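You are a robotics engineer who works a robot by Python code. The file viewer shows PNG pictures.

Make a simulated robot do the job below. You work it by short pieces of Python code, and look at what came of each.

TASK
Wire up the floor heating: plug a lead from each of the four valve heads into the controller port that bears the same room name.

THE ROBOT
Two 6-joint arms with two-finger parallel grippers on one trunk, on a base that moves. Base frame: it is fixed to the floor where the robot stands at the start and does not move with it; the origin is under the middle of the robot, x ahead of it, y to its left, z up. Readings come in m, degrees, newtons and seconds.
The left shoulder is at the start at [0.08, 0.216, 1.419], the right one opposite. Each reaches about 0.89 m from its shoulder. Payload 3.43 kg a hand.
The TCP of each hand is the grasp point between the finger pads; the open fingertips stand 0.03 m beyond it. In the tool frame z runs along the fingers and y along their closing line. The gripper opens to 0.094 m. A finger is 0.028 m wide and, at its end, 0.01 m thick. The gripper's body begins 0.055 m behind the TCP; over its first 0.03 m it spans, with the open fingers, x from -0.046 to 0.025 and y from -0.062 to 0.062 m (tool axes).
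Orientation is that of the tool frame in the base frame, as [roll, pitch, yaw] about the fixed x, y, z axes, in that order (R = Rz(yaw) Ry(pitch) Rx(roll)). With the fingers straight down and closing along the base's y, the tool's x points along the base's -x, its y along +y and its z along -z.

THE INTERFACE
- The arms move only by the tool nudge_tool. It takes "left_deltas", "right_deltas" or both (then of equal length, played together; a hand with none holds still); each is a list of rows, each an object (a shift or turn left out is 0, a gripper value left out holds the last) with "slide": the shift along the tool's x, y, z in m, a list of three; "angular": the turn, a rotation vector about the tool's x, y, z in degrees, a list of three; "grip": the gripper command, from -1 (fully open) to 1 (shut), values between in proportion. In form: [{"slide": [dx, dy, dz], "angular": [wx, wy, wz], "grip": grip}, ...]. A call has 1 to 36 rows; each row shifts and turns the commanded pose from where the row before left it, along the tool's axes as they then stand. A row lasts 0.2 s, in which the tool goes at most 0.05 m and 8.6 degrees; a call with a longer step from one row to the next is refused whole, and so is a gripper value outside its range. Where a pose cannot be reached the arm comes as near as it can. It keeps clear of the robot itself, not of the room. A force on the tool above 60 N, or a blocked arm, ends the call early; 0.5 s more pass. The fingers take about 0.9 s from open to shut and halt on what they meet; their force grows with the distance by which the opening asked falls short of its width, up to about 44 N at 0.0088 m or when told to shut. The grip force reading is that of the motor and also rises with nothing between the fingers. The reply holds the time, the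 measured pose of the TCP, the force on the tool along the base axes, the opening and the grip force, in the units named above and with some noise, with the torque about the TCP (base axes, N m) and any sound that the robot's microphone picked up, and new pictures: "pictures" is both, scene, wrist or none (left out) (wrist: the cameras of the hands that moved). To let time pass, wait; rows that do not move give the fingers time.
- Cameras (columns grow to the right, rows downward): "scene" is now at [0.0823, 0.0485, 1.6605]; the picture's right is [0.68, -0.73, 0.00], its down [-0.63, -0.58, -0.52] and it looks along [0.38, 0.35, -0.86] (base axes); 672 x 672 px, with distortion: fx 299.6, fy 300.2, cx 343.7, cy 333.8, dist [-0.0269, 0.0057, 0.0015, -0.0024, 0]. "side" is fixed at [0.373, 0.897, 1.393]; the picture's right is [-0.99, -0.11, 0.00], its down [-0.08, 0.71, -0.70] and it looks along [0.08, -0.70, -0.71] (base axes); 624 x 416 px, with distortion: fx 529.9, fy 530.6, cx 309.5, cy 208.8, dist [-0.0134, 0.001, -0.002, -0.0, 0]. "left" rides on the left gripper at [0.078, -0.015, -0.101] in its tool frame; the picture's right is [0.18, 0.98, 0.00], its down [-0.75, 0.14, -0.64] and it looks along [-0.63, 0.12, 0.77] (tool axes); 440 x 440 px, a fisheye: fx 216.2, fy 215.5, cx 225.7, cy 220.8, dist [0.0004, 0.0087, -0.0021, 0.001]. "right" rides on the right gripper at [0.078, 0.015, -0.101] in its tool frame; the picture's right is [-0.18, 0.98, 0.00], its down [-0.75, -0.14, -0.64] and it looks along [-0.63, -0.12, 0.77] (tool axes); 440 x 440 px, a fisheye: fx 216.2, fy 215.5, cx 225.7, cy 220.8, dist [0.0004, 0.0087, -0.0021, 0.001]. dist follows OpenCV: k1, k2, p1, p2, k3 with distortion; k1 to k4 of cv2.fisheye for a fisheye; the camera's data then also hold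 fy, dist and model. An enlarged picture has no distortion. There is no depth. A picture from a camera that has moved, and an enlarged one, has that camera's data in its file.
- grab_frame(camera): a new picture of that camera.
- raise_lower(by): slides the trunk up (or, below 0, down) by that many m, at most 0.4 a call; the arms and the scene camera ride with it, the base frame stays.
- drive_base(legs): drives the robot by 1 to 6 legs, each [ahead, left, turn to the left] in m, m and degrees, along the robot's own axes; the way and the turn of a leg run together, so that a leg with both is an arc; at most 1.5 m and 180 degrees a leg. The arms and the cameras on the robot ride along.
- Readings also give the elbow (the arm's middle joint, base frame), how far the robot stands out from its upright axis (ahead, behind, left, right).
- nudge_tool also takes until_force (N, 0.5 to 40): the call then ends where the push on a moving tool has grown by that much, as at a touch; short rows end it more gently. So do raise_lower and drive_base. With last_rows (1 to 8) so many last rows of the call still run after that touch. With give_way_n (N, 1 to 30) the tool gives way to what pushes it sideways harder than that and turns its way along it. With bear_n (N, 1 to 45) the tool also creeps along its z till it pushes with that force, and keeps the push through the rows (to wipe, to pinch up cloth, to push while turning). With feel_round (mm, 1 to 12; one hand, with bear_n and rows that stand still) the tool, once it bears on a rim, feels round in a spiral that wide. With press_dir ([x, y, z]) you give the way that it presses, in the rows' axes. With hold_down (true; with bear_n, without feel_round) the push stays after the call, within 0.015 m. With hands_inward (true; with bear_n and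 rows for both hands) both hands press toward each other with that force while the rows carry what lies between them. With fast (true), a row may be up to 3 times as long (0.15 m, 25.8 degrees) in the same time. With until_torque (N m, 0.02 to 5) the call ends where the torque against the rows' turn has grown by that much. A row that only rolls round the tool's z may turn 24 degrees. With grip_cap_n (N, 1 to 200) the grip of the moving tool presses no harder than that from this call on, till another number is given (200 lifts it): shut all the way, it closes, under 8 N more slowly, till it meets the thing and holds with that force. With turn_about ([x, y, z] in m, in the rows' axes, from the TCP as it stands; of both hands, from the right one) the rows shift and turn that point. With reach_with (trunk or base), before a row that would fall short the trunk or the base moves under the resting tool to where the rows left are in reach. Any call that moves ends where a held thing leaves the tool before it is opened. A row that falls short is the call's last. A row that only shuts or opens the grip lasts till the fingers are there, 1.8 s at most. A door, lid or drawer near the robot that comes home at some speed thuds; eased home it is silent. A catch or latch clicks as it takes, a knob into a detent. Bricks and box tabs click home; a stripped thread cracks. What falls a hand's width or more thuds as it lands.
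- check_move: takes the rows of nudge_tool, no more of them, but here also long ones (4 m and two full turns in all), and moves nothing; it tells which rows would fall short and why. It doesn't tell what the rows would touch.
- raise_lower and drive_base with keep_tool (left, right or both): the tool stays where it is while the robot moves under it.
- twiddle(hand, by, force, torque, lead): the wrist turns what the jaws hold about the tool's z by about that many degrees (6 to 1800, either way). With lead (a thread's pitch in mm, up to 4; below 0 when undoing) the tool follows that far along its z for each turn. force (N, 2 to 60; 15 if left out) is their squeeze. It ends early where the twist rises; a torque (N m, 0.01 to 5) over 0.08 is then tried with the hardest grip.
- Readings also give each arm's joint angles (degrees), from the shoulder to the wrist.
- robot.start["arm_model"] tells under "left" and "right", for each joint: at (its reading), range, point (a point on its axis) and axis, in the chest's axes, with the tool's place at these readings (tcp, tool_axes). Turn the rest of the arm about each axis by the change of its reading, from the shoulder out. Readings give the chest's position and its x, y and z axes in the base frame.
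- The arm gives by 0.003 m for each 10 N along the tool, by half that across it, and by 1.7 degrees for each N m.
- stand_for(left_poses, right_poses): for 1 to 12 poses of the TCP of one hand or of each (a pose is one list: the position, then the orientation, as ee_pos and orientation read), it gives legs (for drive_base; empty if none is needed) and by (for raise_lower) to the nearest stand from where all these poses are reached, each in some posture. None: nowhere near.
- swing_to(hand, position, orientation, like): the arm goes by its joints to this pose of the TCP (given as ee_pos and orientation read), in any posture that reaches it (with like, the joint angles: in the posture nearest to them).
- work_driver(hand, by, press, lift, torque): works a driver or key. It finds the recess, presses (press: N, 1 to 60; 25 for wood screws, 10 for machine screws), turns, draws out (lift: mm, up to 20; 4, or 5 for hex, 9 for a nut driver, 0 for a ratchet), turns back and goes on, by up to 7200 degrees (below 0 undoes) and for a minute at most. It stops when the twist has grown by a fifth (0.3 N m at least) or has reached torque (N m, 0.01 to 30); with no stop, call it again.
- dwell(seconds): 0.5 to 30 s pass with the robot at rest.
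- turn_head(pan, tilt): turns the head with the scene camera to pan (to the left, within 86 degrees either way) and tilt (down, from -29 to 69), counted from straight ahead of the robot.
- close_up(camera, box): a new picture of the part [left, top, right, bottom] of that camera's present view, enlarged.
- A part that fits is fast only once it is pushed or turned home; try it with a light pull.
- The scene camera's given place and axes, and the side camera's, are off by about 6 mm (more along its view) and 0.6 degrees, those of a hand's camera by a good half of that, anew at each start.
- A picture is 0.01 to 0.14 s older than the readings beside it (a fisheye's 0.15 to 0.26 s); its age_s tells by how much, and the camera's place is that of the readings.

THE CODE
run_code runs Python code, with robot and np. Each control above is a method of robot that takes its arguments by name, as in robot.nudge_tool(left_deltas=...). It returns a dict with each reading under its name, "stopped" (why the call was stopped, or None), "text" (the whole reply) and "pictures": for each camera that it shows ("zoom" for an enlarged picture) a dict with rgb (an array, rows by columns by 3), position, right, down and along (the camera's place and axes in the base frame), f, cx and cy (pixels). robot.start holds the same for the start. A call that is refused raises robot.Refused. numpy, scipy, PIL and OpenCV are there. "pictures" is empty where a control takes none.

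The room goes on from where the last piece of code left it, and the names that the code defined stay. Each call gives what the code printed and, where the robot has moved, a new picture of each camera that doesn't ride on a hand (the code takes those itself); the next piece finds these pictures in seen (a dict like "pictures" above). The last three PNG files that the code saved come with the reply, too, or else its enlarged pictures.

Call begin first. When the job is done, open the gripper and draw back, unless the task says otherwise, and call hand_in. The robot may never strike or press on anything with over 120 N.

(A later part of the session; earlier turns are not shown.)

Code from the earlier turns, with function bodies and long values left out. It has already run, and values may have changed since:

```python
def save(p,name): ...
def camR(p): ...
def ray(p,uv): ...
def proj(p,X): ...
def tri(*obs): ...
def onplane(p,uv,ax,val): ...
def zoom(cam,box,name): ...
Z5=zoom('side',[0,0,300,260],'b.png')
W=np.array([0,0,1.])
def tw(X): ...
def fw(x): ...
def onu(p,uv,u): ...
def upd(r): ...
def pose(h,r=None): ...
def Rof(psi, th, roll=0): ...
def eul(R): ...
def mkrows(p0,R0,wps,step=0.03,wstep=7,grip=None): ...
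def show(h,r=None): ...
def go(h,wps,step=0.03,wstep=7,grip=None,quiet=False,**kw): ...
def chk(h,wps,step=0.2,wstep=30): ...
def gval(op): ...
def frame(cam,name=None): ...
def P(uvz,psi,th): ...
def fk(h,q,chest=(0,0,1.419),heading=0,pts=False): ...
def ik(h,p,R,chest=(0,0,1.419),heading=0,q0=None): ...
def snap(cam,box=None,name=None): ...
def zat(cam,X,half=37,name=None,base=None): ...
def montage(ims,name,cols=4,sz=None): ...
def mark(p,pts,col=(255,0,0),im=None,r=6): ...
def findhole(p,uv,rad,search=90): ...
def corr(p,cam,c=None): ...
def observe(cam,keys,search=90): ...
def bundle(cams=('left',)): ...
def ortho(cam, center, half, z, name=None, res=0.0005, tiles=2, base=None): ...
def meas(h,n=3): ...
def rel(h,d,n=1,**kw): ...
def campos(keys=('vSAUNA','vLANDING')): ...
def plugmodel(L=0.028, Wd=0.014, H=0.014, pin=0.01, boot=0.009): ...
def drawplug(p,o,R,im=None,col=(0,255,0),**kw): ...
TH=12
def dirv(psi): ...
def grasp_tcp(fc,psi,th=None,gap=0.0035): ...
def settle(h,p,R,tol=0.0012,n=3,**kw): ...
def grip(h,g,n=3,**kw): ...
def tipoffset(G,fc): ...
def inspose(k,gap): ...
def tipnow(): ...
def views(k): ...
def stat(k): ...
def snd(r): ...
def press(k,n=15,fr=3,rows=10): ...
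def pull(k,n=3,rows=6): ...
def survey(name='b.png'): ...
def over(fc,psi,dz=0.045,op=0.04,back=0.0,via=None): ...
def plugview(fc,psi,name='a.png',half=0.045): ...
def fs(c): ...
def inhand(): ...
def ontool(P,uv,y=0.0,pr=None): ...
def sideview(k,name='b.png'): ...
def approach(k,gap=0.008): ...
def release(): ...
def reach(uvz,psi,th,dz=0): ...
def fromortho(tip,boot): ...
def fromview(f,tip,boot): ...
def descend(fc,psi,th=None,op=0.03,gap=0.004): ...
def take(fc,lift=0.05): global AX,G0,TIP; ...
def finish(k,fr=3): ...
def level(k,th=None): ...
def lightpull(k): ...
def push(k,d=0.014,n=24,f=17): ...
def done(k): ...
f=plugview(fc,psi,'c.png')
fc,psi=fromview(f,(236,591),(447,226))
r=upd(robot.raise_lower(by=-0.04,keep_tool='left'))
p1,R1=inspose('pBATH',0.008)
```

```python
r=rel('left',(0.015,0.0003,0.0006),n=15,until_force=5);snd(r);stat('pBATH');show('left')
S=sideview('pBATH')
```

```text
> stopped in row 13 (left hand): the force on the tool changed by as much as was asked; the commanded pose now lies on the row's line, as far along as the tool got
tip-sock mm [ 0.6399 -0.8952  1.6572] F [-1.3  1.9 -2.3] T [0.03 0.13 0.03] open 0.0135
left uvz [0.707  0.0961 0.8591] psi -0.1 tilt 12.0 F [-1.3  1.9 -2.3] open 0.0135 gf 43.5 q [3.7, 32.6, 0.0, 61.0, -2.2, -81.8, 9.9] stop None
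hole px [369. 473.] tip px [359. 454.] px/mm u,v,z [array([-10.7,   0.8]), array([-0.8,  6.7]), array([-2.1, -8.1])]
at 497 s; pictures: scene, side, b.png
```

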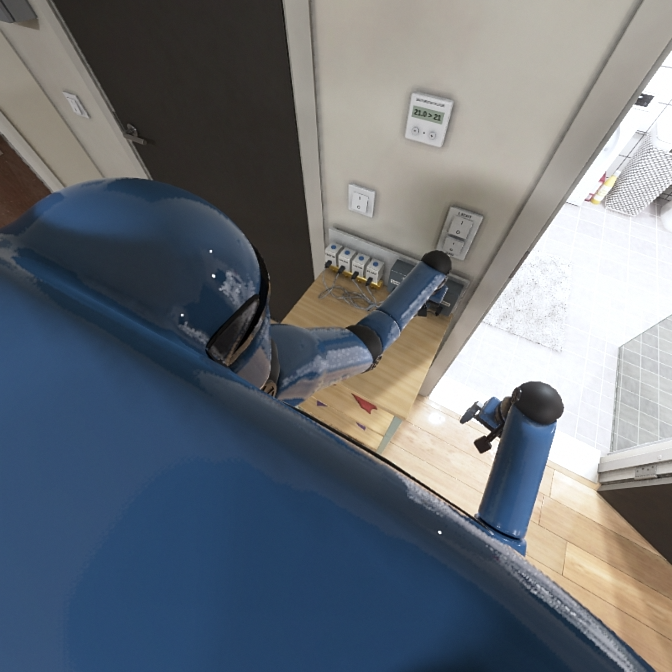

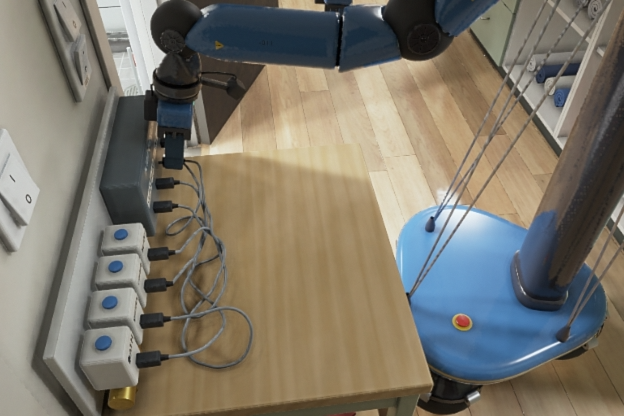

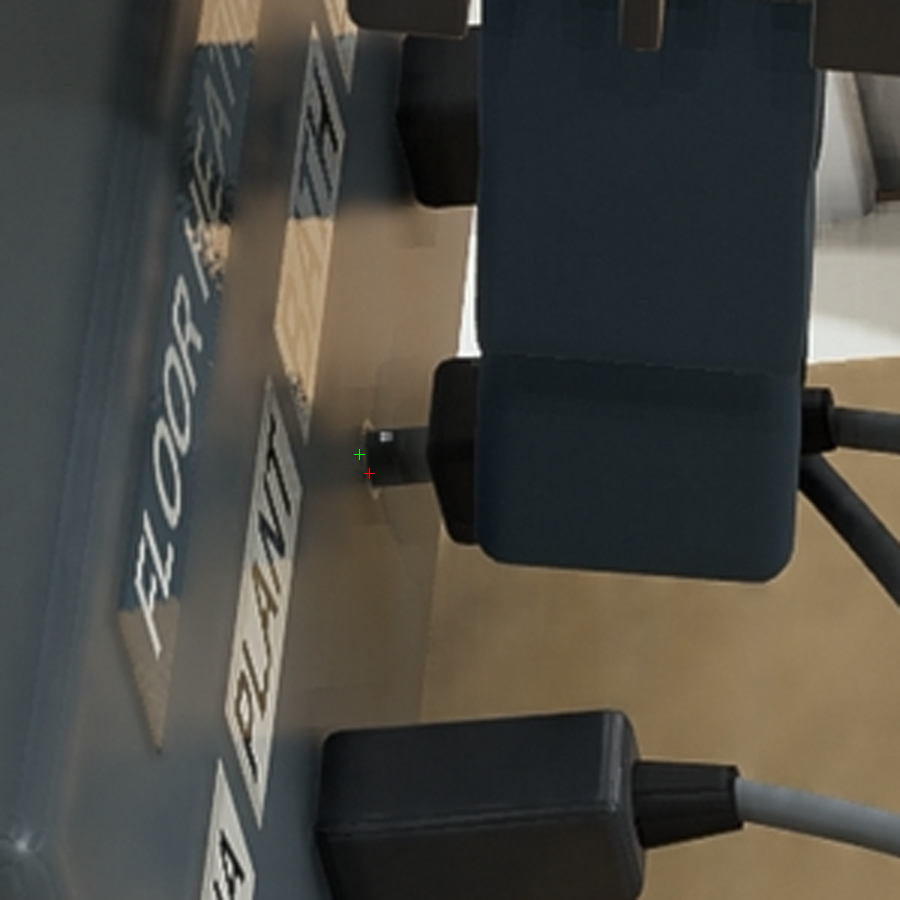

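```python
if push('pBATH',d=0.014,n=24,f=17): done('pBATH')
else: sideview('pBATH','a.png')
```

```text
> heard: snap
tip-sock mm [8.4253 0.6702 1.5904] F [-18.2   1.3   3.3] T [-0.01  0.33  0.06] open 0.0135
left uvz [0.7152 0.0979 0.8595] psi -0.3 tilt 11.2 F [-18.2   1.3   3.3] open 0.0135 gf 43.8 q [3.9, 35.2, 0.0, 56.2, -1.9, -80.6, 9.7] stop None
tip-sock mm [8.3636 0.7198 1.6572] F [ 1.9  1.5 -4.2] T [0.01 0.09 0.01] open 0.0135
left uvz [0.7149 0.0979 0.8596] psi -0.2 tilt 12.3 F [-1.4 -0.2  0.8] open 0.0317 gf 0.2 q [3.8, 33.8, 0.0, 58.9, -2.1, -80.7, 9.8] stop None
left uvz [0.7062 0.0955 0.905 ] psi -0.2 tilt 12.3 F [ 0.3  0.  -0.3] open 0.0317 gf 0.1 q [3.5, 32.1, 0.0, 70.2, -2.1, -90.3, 9.7] stop None
left uvz [0.5999 0.2523 0.9211] psi -0.3 tilt 12.0 F [ 0.1  0.2 -0.1] open 0.094 gf 0.1 q [21.8, 14.9, 0.0, 100.1, 1.7, -103.2, -7.9] stop None
hole px [369. 473.] tip px [1434. 1000.] px/mm u,v,z [array([-10.7,   0.8]), array([-0.8,  6.7]), array([-2.1, -8.1])]
at 516 s; pictures: scene, side, b.png, a.png
```

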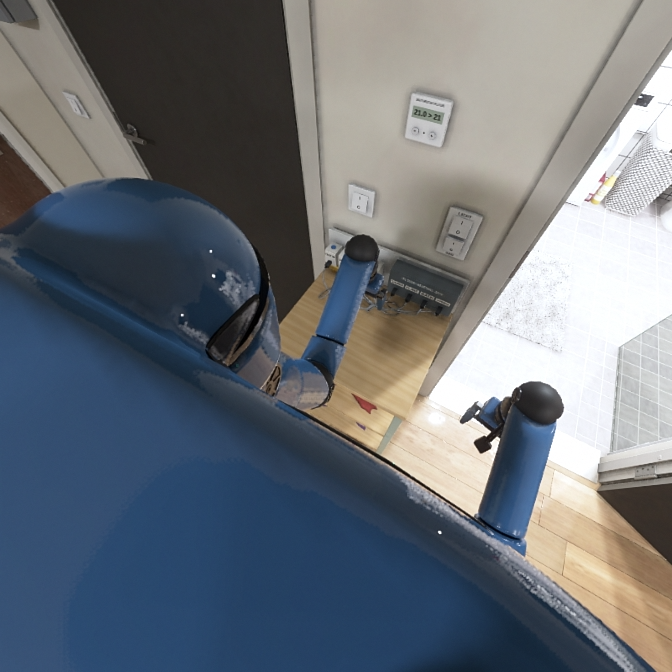

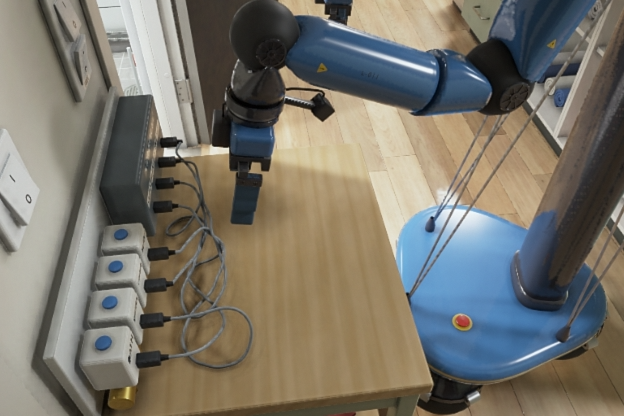

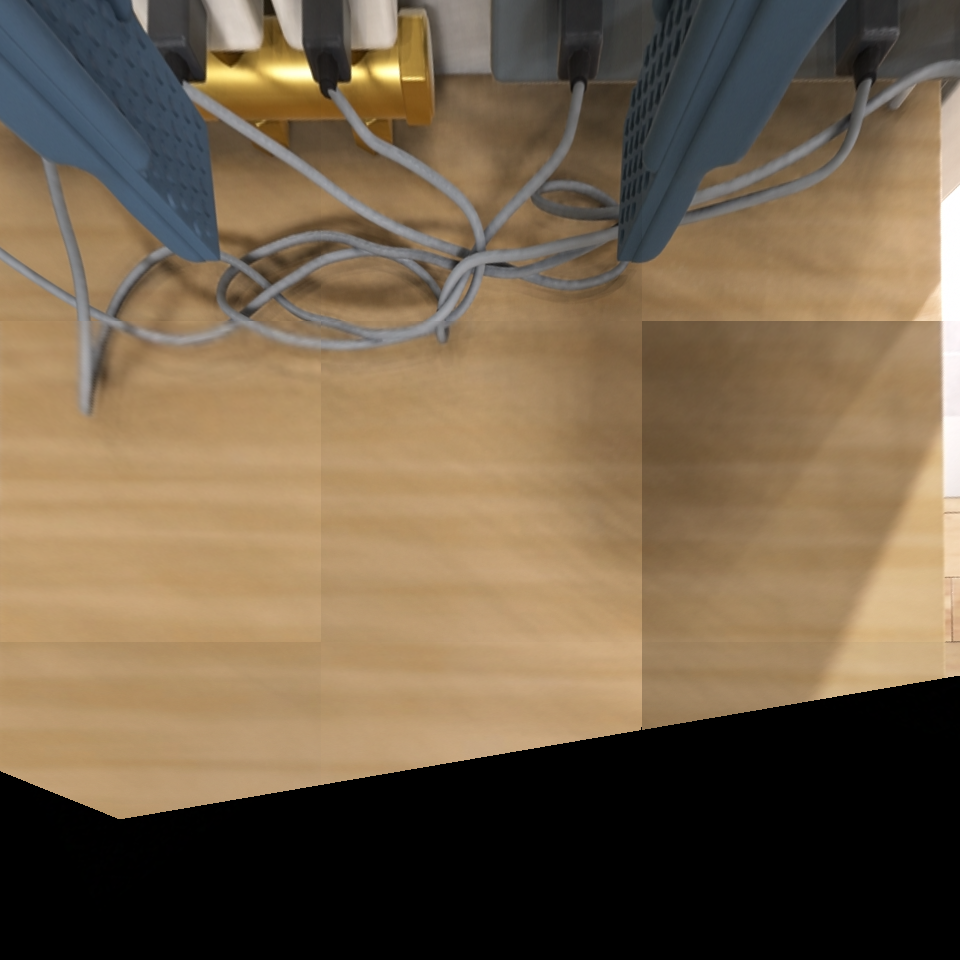

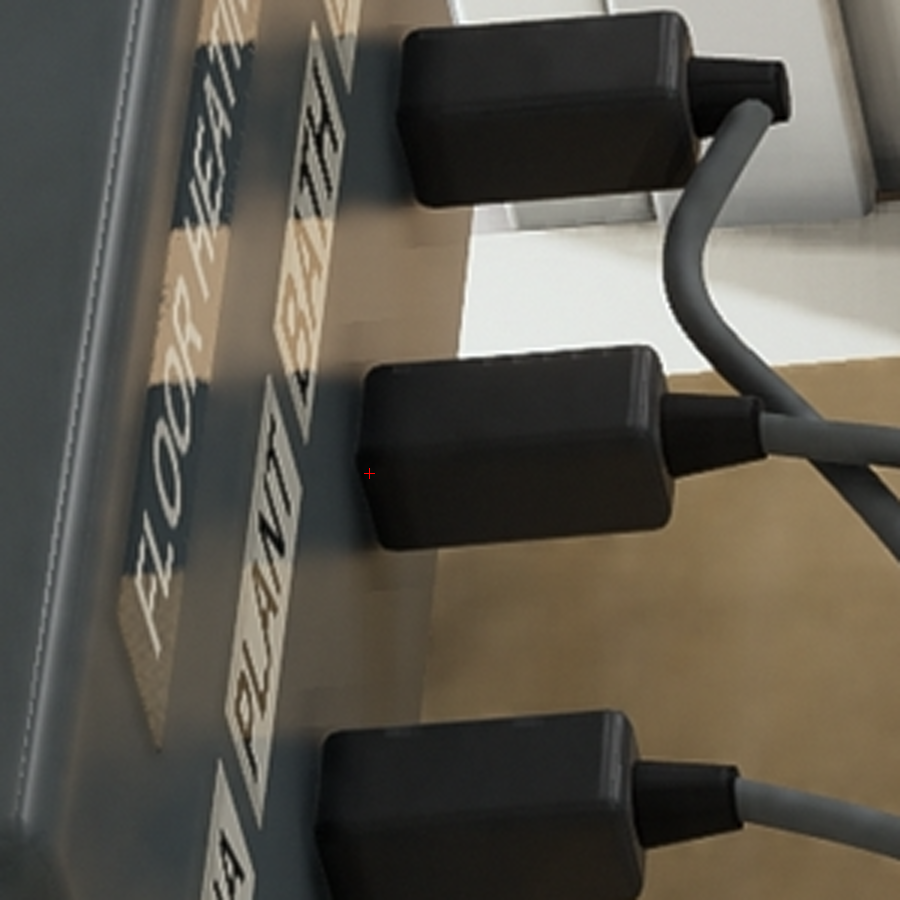

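```python
r=upd(robot.raise_lower(by=0.06))
go('left',[(fw((0.43,0.40,0.95)),Rof(0,12))],grip=-1)
r=upd(robot.dwell(seconds=3));snd(r);show('left');show('right')
zoom('scene',[315,185,485,355],'a.png')
a=zoom('side',[100,120,260,260],None or 'x.png');b=zoom('side',[70,225,280,400],'x.png')
montage([a['rgb'],b['rgb']],'b.png',1)
z=zoom('side',[0,0,300,260],'x.png');montage([Z5['rgb'],z['rgb']],'c.png',1)
```

```text
left uvz [0.4291 0.3998 0.9483] psi 0.2 tilt 12.0 F [-0.4  0.6  0.5] open 0.094 gf 0.1 q [52.5, -1.7, 0.0, 115.0, 7.7, -103.7, -36.2] stop None
left uvz [0.4294 0.3996 0.9484] psi 0.2 tilt 11.9 F [ 0.1  0.5 -0.1] open 0.094 gf 0.1 q [52.4, -1.7, 0.0, 114.9, 7.6, -103.8, -36.1] stop None
right uvz [ 0.4002 -0.1753  0.9605] psi -13.6 tilt 0.3 F [ 0.8 -0.7  0.1] open 0.0937 gf 0.0 q [-21.6, 5.5, 0.0, 109.5, 0.2, -114.5, 21.7] stop None
at 523 s; pictures: scene, side, b.png, x.png, c.png
```

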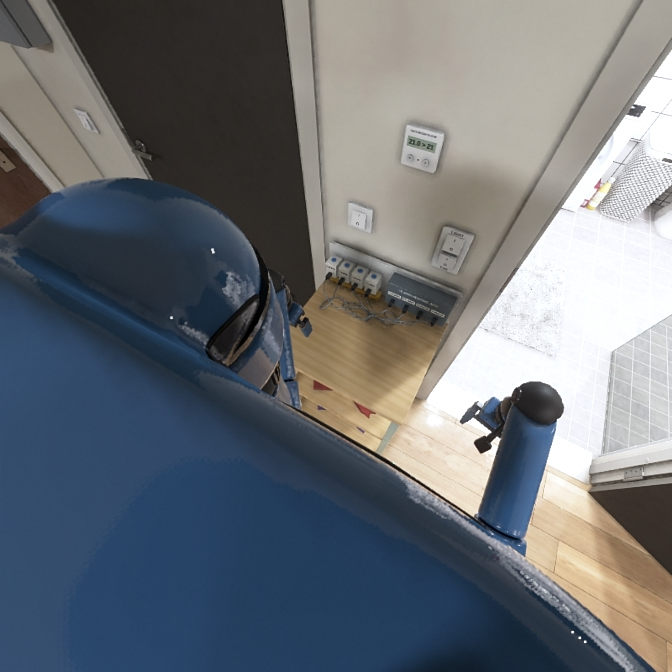

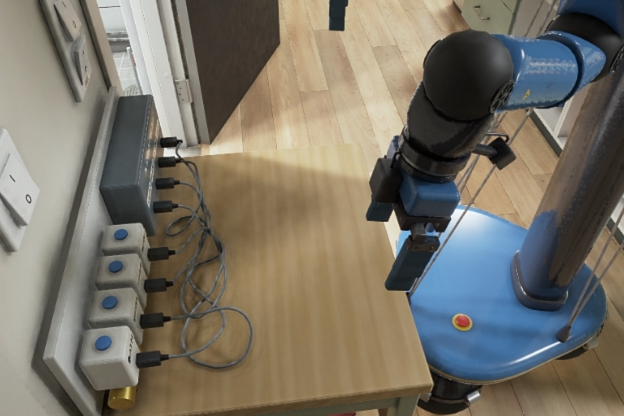

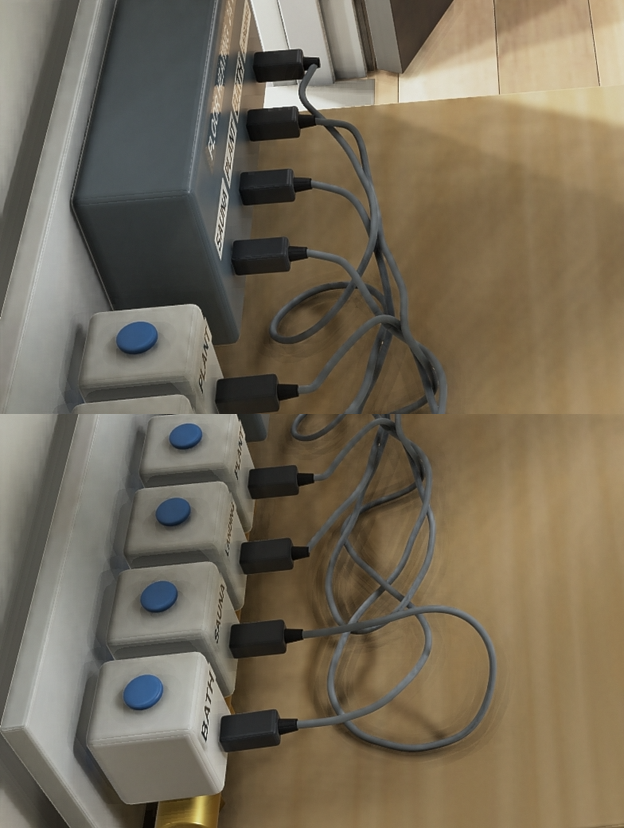

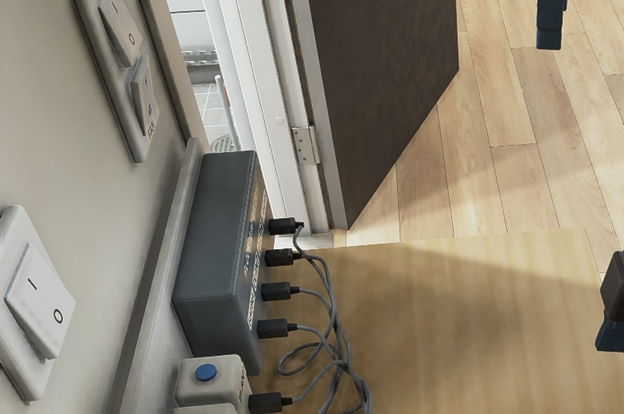

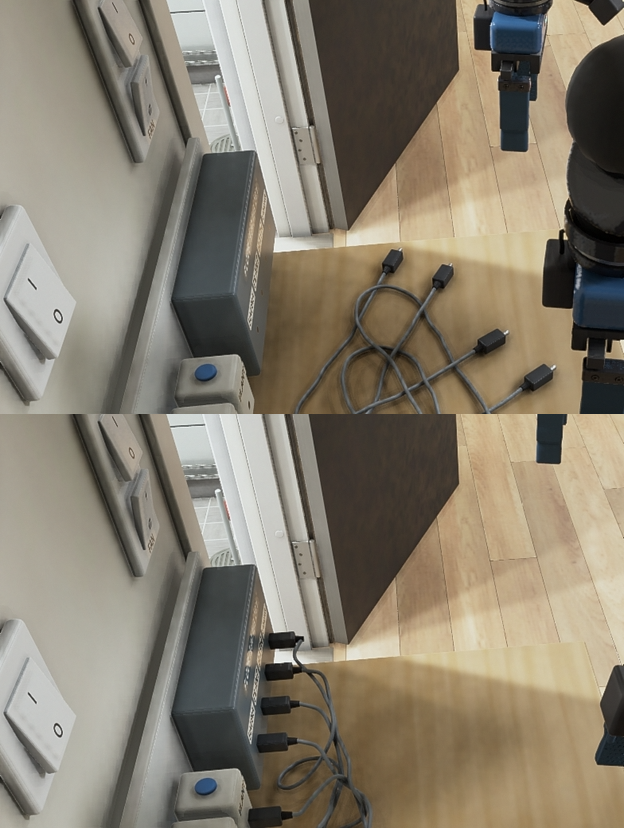

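Request:
hand_in()

```text
Handed in.
```

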